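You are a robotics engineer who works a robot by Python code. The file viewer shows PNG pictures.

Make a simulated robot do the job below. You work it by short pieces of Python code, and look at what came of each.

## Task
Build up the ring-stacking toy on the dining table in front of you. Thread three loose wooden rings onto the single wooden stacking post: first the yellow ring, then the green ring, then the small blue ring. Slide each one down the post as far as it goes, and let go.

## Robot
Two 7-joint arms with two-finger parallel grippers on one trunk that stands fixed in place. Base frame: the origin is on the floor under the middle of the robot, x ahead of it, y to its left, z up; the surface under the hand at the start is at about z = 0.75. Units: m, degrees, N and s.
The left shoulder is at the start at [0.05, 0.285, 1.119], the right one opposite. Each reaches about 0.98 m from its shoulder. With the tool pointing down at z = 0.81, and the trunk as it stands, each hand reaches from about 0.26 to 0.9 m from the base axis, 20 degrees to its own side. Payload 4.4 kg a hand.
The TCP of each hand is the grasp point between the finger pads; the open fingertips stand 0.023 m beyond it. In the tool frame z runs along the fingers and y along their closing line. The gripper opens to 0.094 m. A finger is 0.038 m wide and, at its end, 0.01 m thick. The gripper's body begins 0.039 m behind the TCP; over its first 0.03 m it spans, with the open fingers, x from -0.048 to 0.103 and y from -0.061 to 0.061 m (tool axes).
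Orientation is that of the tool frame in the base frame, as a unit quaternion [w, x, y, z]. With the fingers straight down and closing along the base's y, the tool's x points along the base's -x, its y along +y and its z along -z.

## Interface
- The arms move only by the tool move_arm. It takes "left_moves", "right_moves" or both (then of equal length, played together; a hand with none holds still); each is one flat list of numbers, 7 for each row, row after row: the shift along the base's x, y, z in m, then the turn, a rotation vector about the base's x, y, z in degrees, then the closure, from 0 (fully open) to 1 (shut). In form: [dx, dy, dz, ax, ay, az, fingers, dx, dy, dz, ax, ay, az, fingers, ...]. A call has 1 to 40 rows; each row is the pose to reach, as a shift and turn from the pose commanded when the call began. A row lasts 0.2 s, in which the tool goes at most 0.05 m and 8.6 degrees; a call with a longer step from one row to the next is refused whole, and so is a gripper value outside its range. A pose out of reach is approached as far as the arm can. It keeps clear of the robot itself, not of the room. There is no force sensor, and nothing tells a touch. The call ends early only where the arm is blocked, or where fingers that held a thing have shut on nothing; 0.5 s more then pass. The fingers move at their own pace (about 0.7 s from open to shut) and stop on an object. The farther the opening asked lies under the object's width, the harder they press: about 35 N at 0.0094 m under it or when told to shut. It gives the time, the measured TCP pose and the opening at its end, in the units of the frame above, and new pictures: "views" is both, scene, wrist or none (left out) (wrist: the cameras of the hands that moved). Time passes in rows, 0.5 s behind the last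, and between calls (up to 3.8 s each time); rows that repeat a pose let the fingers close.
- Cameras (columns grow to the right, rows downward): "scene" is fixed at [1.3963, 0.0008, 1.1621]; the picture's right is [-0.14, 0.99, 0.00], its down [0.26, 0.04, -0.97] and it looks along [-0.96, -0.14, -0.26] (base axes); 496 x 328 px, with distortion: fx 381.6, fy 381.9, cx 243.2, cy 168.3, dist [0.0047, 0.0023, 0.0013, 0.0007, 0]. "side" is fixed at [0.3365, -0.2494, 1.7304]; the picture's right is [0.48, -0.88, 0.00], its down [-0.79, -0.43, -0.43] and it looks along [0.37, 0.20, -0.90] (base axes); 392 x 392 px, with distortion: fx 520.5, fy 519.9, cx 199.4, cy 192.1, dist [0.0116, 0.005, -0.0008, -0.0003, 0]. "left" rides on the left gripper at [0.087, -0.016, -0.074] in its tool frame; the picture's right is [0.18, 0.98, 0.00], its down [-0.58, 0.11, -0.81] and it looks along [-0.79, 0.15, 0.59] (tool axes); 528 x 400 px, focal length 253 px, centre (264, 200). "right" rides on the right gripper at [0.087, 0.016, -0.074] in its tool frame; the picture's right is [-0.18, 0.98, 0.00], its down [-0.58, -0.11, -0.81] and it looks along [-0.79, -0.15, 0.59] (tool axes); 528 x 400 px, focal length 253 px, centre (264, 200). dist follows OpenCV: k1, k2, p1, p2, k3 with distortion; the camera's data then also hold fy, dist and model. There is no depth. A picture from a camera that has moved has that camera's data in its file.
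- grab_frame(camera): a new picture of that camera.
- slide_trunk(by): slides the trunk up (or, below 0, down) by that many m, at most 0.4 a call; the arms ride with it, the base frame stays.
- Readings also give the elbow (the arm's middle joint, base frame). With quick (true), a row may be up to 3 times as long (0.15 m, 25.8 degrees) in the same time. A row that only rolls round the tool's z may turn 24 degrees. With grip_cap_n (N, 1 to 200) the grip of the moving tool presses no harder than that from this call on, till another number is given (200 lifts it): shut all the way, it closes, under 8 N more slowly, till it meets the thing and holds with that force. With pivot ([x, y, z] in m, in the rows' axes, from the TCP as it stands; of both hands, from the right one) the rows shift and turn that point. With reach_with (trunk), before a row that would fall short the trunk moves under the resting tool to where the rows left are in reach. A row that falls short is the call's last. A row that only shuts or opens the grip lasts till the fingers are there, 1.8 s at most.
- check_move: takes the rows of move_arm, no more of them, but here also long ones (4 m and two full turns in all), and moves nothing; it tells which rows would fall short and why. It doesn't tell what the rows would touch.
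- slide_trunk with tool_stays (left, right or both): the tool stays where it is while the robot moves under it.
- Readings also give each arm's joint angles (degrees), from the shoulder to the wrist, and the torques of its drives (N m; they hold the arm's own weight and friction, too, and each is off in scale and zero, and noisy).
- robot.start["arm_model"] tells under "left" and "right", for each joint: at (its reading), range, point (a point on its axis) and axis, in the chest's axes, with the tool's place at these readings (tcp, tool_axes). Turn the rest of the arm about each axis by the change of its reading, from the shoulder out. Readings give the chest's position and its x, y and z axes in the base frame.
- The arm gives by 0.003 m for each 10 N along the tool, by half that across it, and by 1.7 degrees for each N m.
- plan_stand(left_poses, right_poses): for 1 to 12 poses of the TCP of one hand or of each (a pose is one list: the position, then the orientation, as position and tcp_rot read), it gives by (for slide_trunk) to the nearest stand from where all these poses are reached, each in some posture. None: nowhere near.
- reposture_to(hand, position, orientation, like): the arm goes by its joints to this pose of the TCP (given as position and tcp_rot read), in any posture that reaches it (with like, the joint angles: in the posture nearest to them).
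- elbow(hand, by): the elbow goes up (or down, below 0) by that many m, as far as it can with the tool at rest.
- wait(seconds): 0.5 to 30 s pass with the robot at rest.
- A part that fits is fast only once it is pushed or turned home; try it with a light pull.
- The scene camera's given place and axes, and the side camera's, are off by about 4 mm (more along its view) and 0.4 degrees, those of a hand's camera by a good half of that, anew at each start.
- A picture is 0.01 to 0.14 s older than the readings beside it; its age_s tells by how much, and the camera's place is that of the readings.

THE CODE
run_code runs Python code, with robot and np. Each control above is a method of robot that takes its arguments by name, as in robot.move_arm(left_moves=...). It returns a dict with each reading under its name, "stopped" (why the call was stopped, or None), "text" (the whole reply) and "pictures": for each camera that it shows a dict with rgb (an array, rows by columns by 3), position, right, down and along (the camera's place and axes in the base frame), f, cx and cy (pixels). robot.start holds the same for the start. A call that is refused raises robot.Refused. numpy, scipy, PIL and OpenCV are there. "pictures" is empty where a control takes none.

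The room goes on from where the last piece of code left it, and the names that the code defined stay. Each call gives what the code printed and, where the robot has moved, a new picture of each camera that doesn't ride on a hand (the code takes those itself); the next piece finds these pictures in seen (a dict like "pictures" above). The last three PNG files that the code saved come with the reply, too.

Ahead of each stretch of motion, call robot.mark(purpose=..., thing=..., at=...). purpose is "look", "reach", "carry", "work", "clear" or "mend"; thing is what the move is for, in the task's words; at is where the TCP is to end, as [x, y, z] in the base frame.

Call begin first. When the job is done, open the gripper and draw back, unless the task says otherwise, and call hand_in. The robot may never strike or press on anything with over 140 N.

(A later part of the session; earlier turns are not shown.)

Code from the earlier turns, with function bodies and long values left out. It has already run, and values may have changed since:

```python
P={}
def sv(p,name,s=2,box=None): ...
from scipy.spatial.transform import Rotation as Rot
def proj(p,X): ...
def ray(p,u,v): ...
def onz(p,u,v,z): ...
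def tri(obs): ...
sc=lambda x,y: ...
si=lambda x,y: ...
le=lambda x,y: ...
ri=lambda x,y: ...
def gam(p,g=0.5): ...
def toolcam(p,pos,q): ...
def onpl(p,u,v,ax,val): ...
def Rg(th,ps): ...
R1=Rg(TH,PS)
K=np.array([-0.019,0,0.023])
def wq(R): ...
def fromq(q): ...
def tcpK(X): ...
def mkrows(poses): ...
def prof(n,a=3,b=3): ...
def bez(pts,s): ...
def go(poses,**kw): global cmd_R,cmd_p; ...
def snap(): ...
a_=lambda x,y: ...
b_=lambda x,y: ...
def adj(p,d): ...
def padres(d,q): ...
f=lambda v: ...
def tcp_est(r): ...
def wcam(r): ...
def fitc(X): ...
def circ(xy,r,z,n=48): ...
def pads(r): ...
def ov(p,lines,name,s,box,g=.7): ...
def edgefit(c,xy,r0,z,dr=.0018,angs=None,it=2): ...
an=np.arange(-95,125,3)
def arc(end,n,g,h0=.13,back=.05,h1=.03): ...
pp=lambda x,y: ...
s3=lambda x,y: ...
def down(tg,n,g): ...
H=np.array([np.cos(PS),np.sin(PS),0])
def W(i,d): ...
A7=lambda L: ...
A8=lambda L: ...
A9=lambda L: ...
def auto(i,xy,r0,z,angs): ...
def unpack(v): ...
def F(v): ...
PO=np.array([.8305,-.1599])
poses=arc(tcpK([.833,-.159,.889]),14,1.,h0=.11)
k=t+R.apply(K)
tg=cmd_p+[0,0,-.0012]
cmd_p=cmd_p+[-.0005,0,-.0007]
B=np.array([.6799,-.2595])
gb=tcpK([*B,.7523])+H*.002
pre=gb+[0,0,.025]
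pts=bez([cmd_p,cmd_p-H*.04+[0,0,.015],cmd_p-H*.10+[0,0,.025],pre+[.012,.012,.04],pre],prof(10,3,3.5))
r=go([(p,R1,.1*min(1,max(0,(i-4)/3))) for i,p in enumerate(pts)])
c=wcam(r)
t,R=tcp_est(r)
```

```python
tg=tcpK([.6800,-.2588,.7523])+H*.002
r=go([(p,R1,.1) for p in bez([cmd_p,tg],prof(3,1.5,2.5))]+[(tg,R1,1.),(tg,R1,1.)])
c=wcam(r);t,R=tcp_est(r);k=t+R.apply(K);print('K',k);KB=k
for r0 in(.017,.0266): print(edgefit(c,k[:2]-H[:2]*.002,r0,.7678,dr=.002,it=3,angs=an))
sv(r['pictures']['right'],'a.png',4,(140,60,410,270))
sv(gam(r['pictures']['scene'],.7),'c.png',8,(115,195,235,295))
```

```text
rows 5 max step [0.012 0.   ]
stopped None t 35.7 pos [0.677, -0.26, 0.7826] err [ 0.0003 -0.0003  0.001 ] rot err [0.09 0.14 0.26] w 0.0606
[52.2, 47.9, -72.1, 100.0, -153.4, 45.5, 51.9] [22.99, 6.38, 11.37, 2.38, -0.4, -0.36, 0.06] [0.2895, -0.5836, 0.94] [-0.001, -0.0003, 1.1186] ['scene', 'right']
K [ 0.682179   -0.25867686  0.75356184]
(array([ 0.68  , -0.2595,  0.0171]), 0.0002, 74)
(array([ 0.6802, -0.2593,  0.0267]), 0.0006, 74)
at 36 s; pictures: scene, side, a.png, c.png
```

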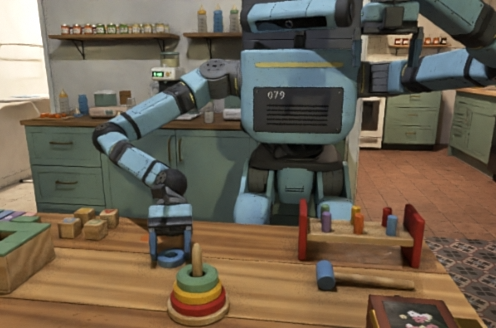

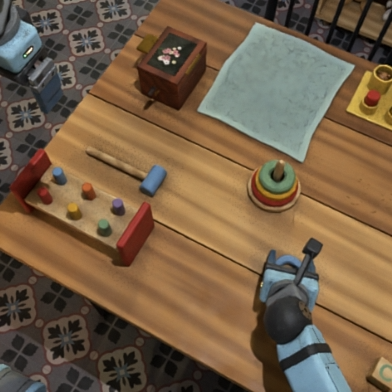

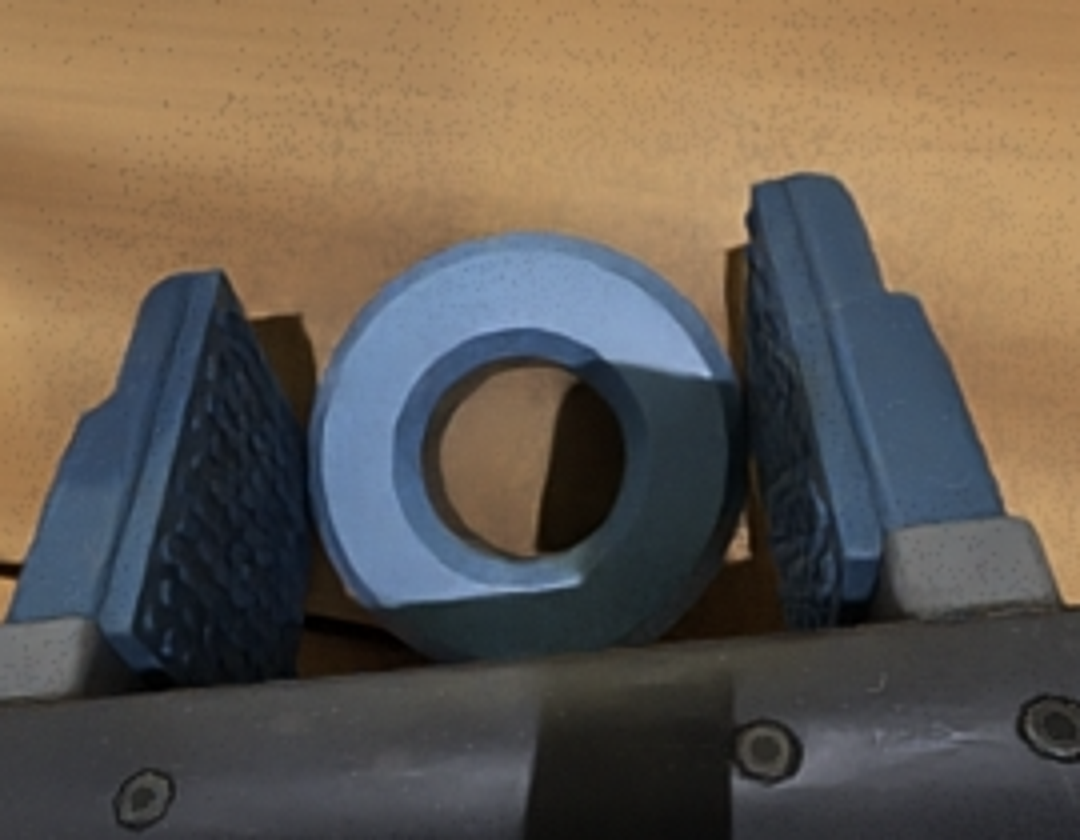

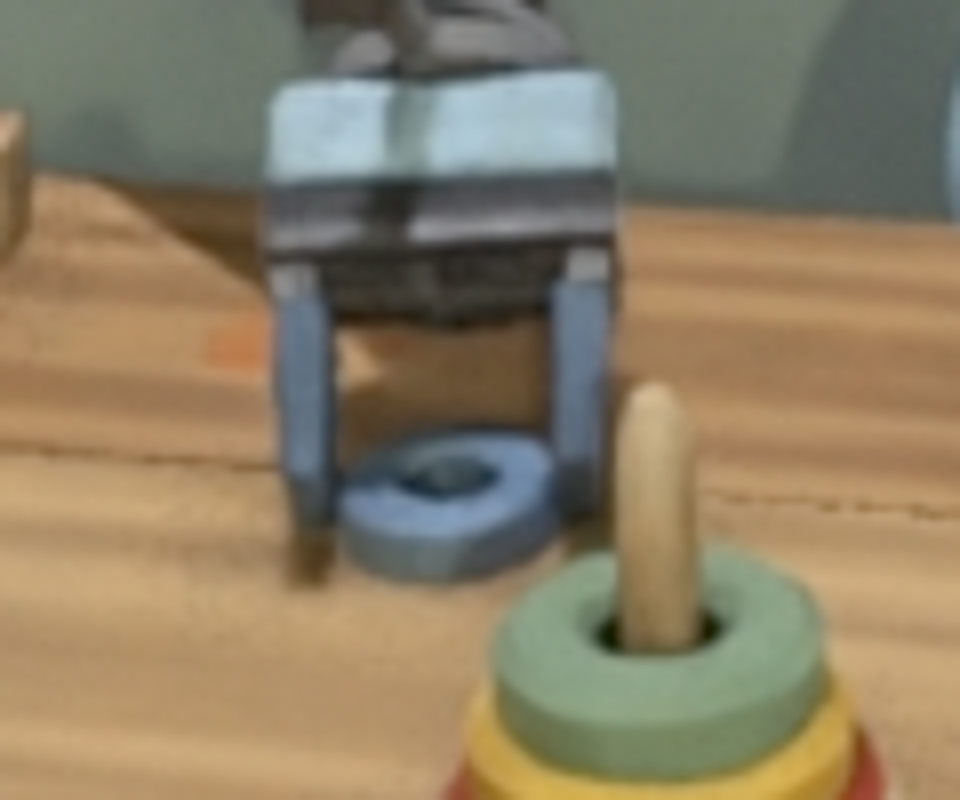

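```python
end=tcpK([.833,-.159,.889]);d=end-cmd_p;d[2]=0;u=d/np.linalg.norm(d)
pts=bez([cmd_p,cmd_p+[0,0,.078],cmd_p+[0,0,.156],end-u*.05+[0,0,.03],end],prof(15,5.5,3.5))
for p in pts:
    k=p+R1.apply(K);assert np.linalg.norm(k[:2]-PO)>.085 or k[2]>.885
robot.mark(purpose='carry',thing='small blue ring',at=[float(v) for v in tcpK([.833,-.159,.8205])])
r=go([(p,R1,1.) for p in pts])
c=wcam(r);t,R=tcp_est(r);k=t+R.apply(K);print('K',k)
print('ring',edgefit(c,k[:2]-H[:2]*.002,.017,k[2]+.014,it=3))
ov(c,[circ(PO,.009,.859),circ(PO,.004,.8697)],'a.png',6,(190,85,365,240),g=.8)
sv(gam(r['pictures']['scene'],.7),'c.png',6,(135,170,265,328))
```

```text
rows 15 max step [0.026 0.   ]
stopped None t 39.0 pos [0.8293, -0.1616, 0.9187] err [ 0.0015 -0.0012  0.0004] rot err [0.09 0.14 0.26] w 0.0606
[70.6, 27.4, -71.3, 75.6, -137.3, 52.2, 38.3] [31.95, 2.48, 11.93, 2.26, -0.4, -0.57, 0.31] [0.4137, -0.4602, 0.9978] [-0.0009, -0.0003, 1.1188] ['scene', 'right']
K [ 0.834429   -0.16027686  0.88926184]
ring (array([ 0.8323, -0.161 ,  0.0171]), 0.0003, 89)
at 39 s; pictures: scene, side, a.png, c.png
```

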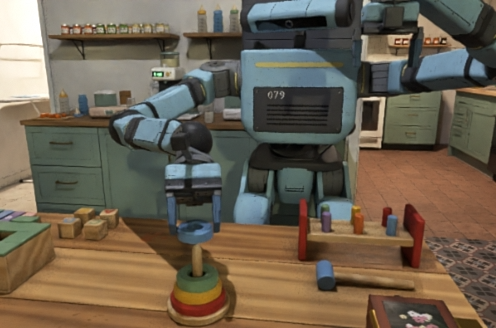

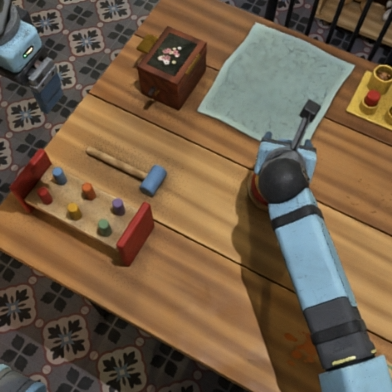

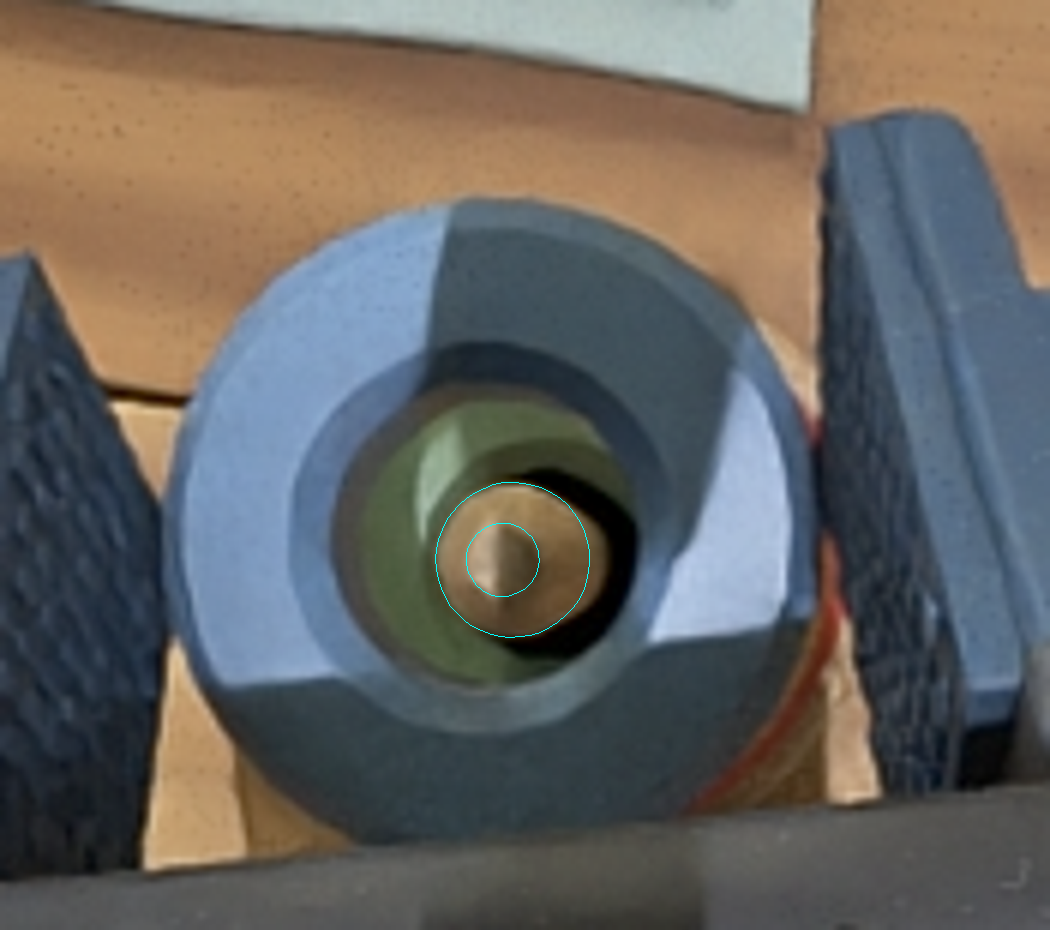

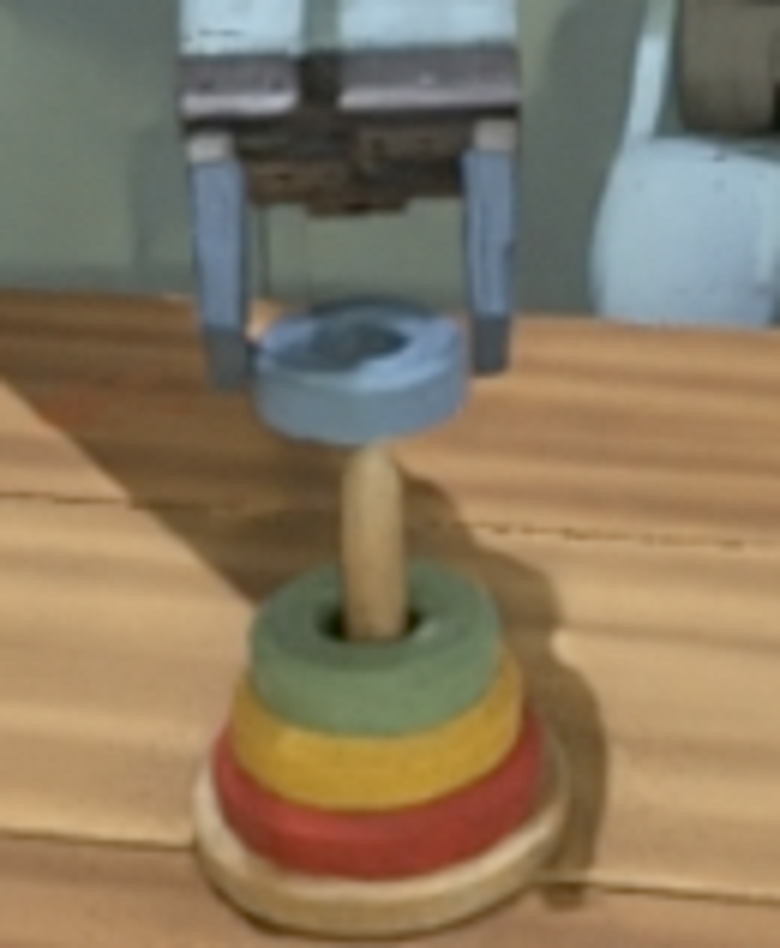

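```python
tg=tcpK([.8315,-.158,.819])
r=go(down(tg,8,1.))
c=wcam(r);t,R=tcp_est(r);k=t+R.apply(K);print('K',k)
sv(r['pictures']['right'],'a.png',4,(140,60,410,270))
sv(gam(r['pictures']['scene'],.7),'c.png',8,(135,218,265,328))
```

```text
rows 8 max step [0.014 0.   ]
stopped None t 40.9 pos [0.8264, -0.1604, 0.8508] err [ 0.0001 -0.001   0.0025] rot err [ 0.11 -0.01  0.27] w 0.0606
[66.4, 26.4, -73.4, 73.0, -141.6, 46.7, 40.8] [27.58, 1.75, 8.29, 1.31, 0.06, -0.21, 0.12] [0.4062, -0.4547, 0.9696] [-0.0014, -0.0014, 1.1169] ['scene', 'right']
K [ 0.83110544 -0.15814584  0.82172402]
at 41 s; pictures: scene, side, a.png, c.png
```

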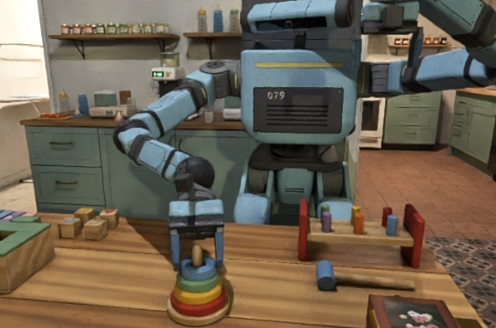

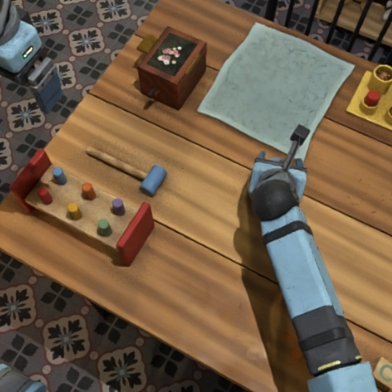

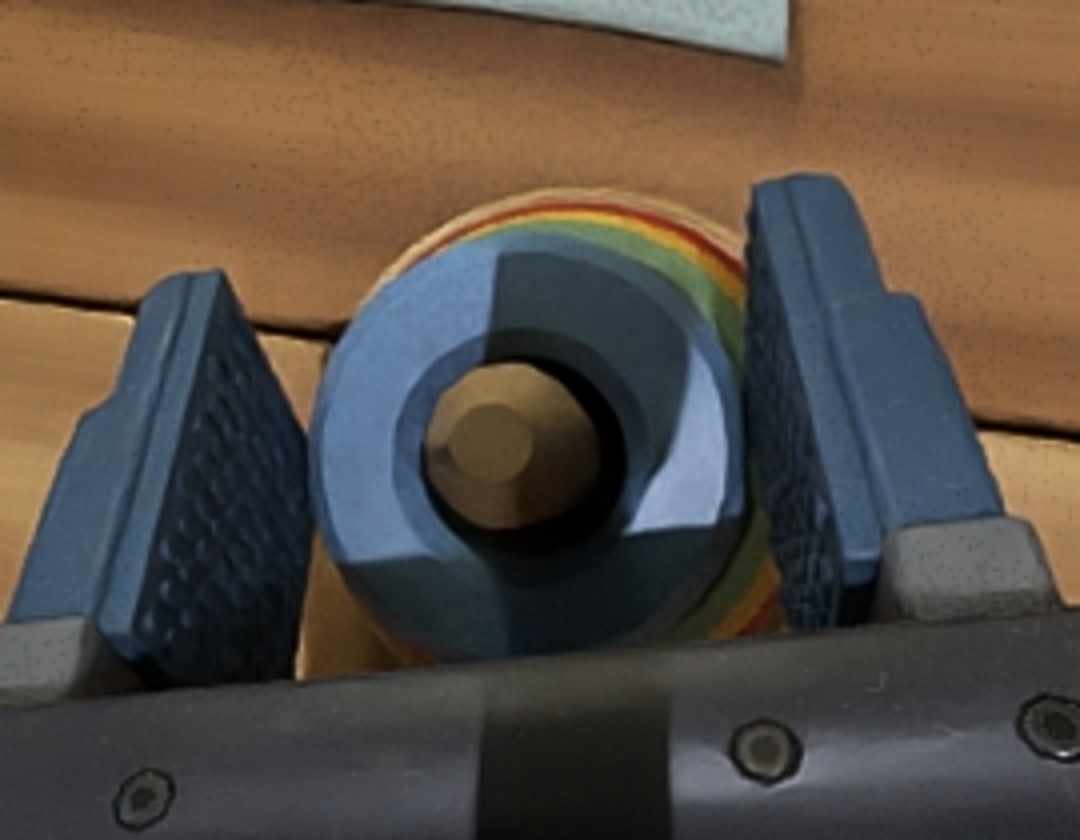

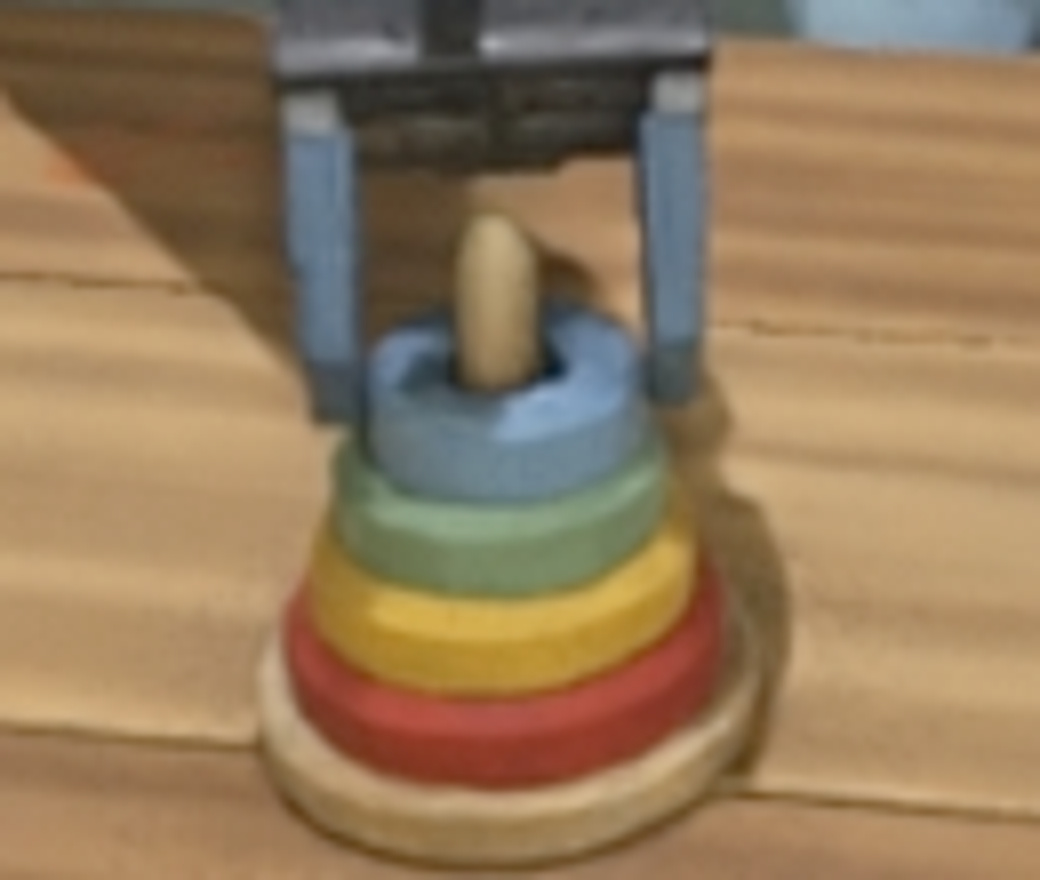

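```python
end=cmd_p-H*.13+[0,0,.14]
robot.mark(purpose='clear',thing='small blue ring',at=[float(v) for v in end])
r=go([(cmd_p,R1,0.)]+[(p,R1,0.) for p in bez([cmd_p,end],prof(8,3,3))])
S5=snap()
sv(gam(S5['scene'],.8),'c.png',8,(135,218,265,328));sv(S5['left'],'a.png',8,(25,30,135,130))
sv(np.hstack([P['side']['rgb'],S5['side']['rgb']]),'b.png',2)
```

```text
rows 9 max step [0.035 0.   ]
stopped None t 43.5 pos [0.6988, -0.1935, 0.9883] err [-0.0019 -0.0005 -0.    ] rot err [ 0.11 -0.01  0.27] w 0.0937
[70.9, 42.0, -68.8, 104.6, -137.4, 65.2, 48.2] [26.66, 2.59, 11.95, -0.74, -0.4, -0.42, 0.22] [0.3598, -0.5509, 1.0187] [-0.0007, 0.0005, 1.1179] ['scene', 'right']
at 44 s; pictures: scene, side, c.png, a.png, b.png
```

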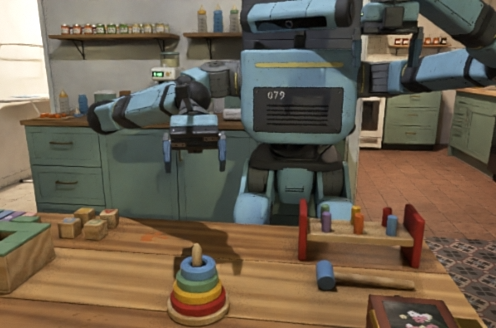

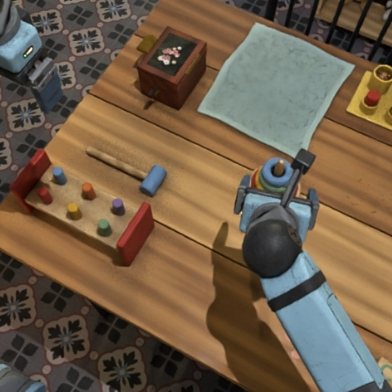

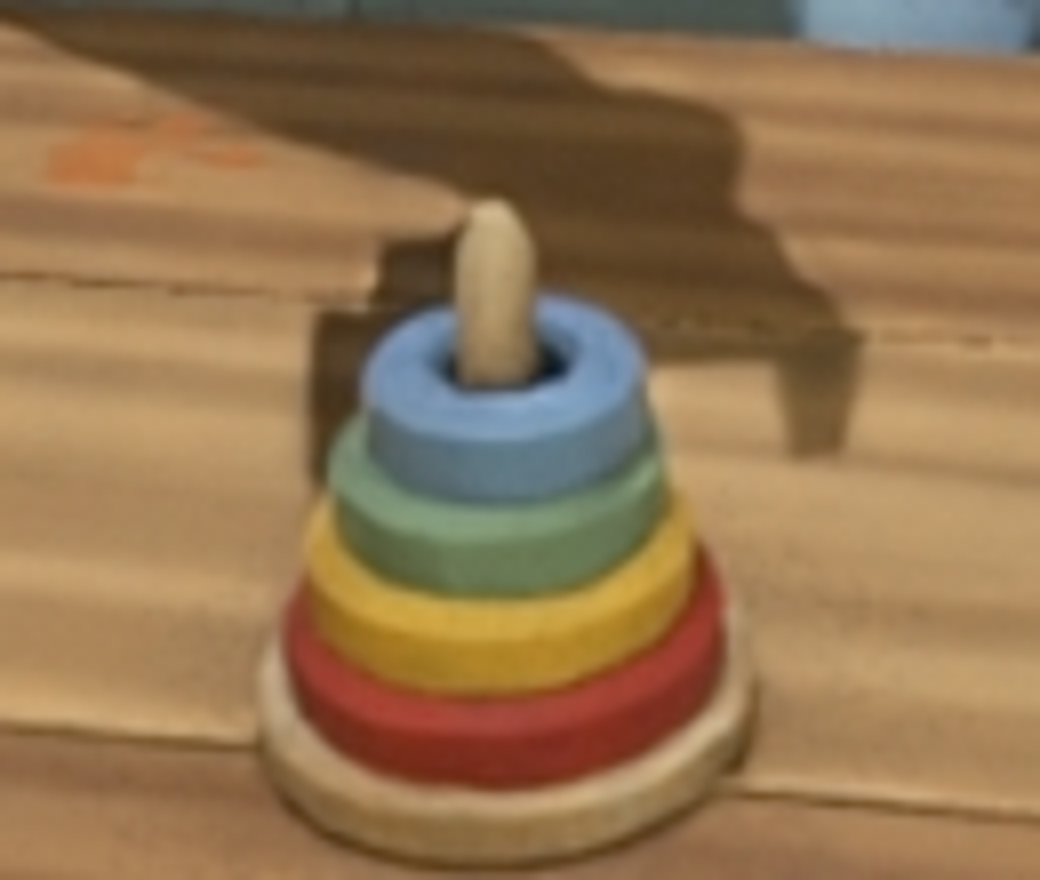

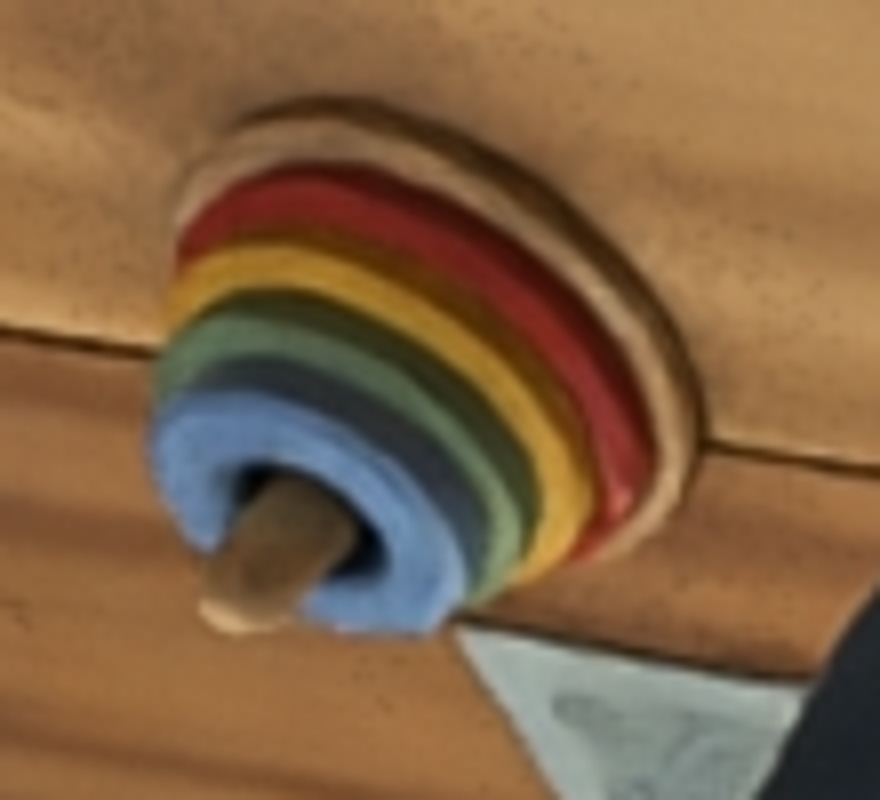

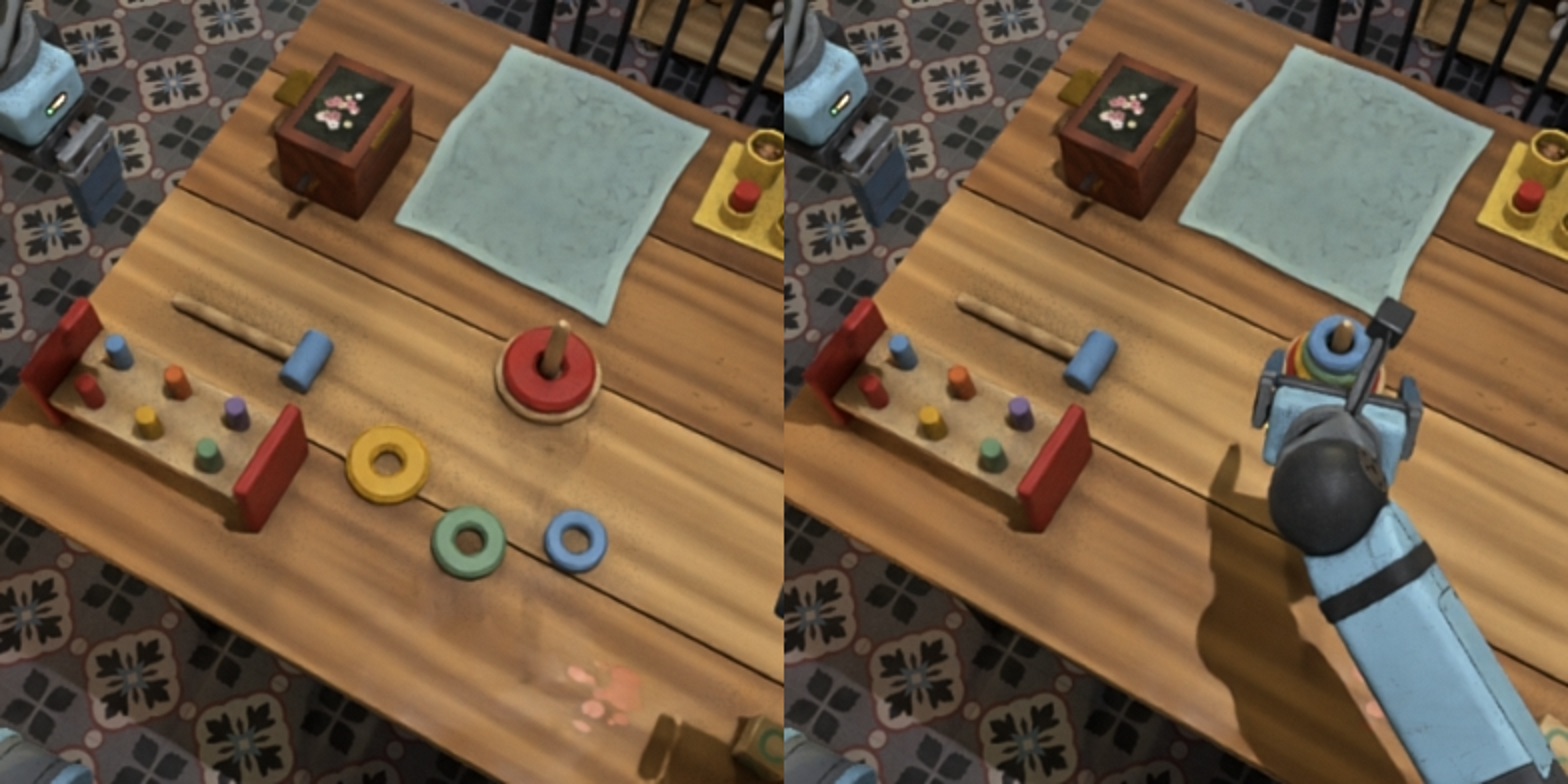

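Request:
hand_in()

```text
Handed in.
```

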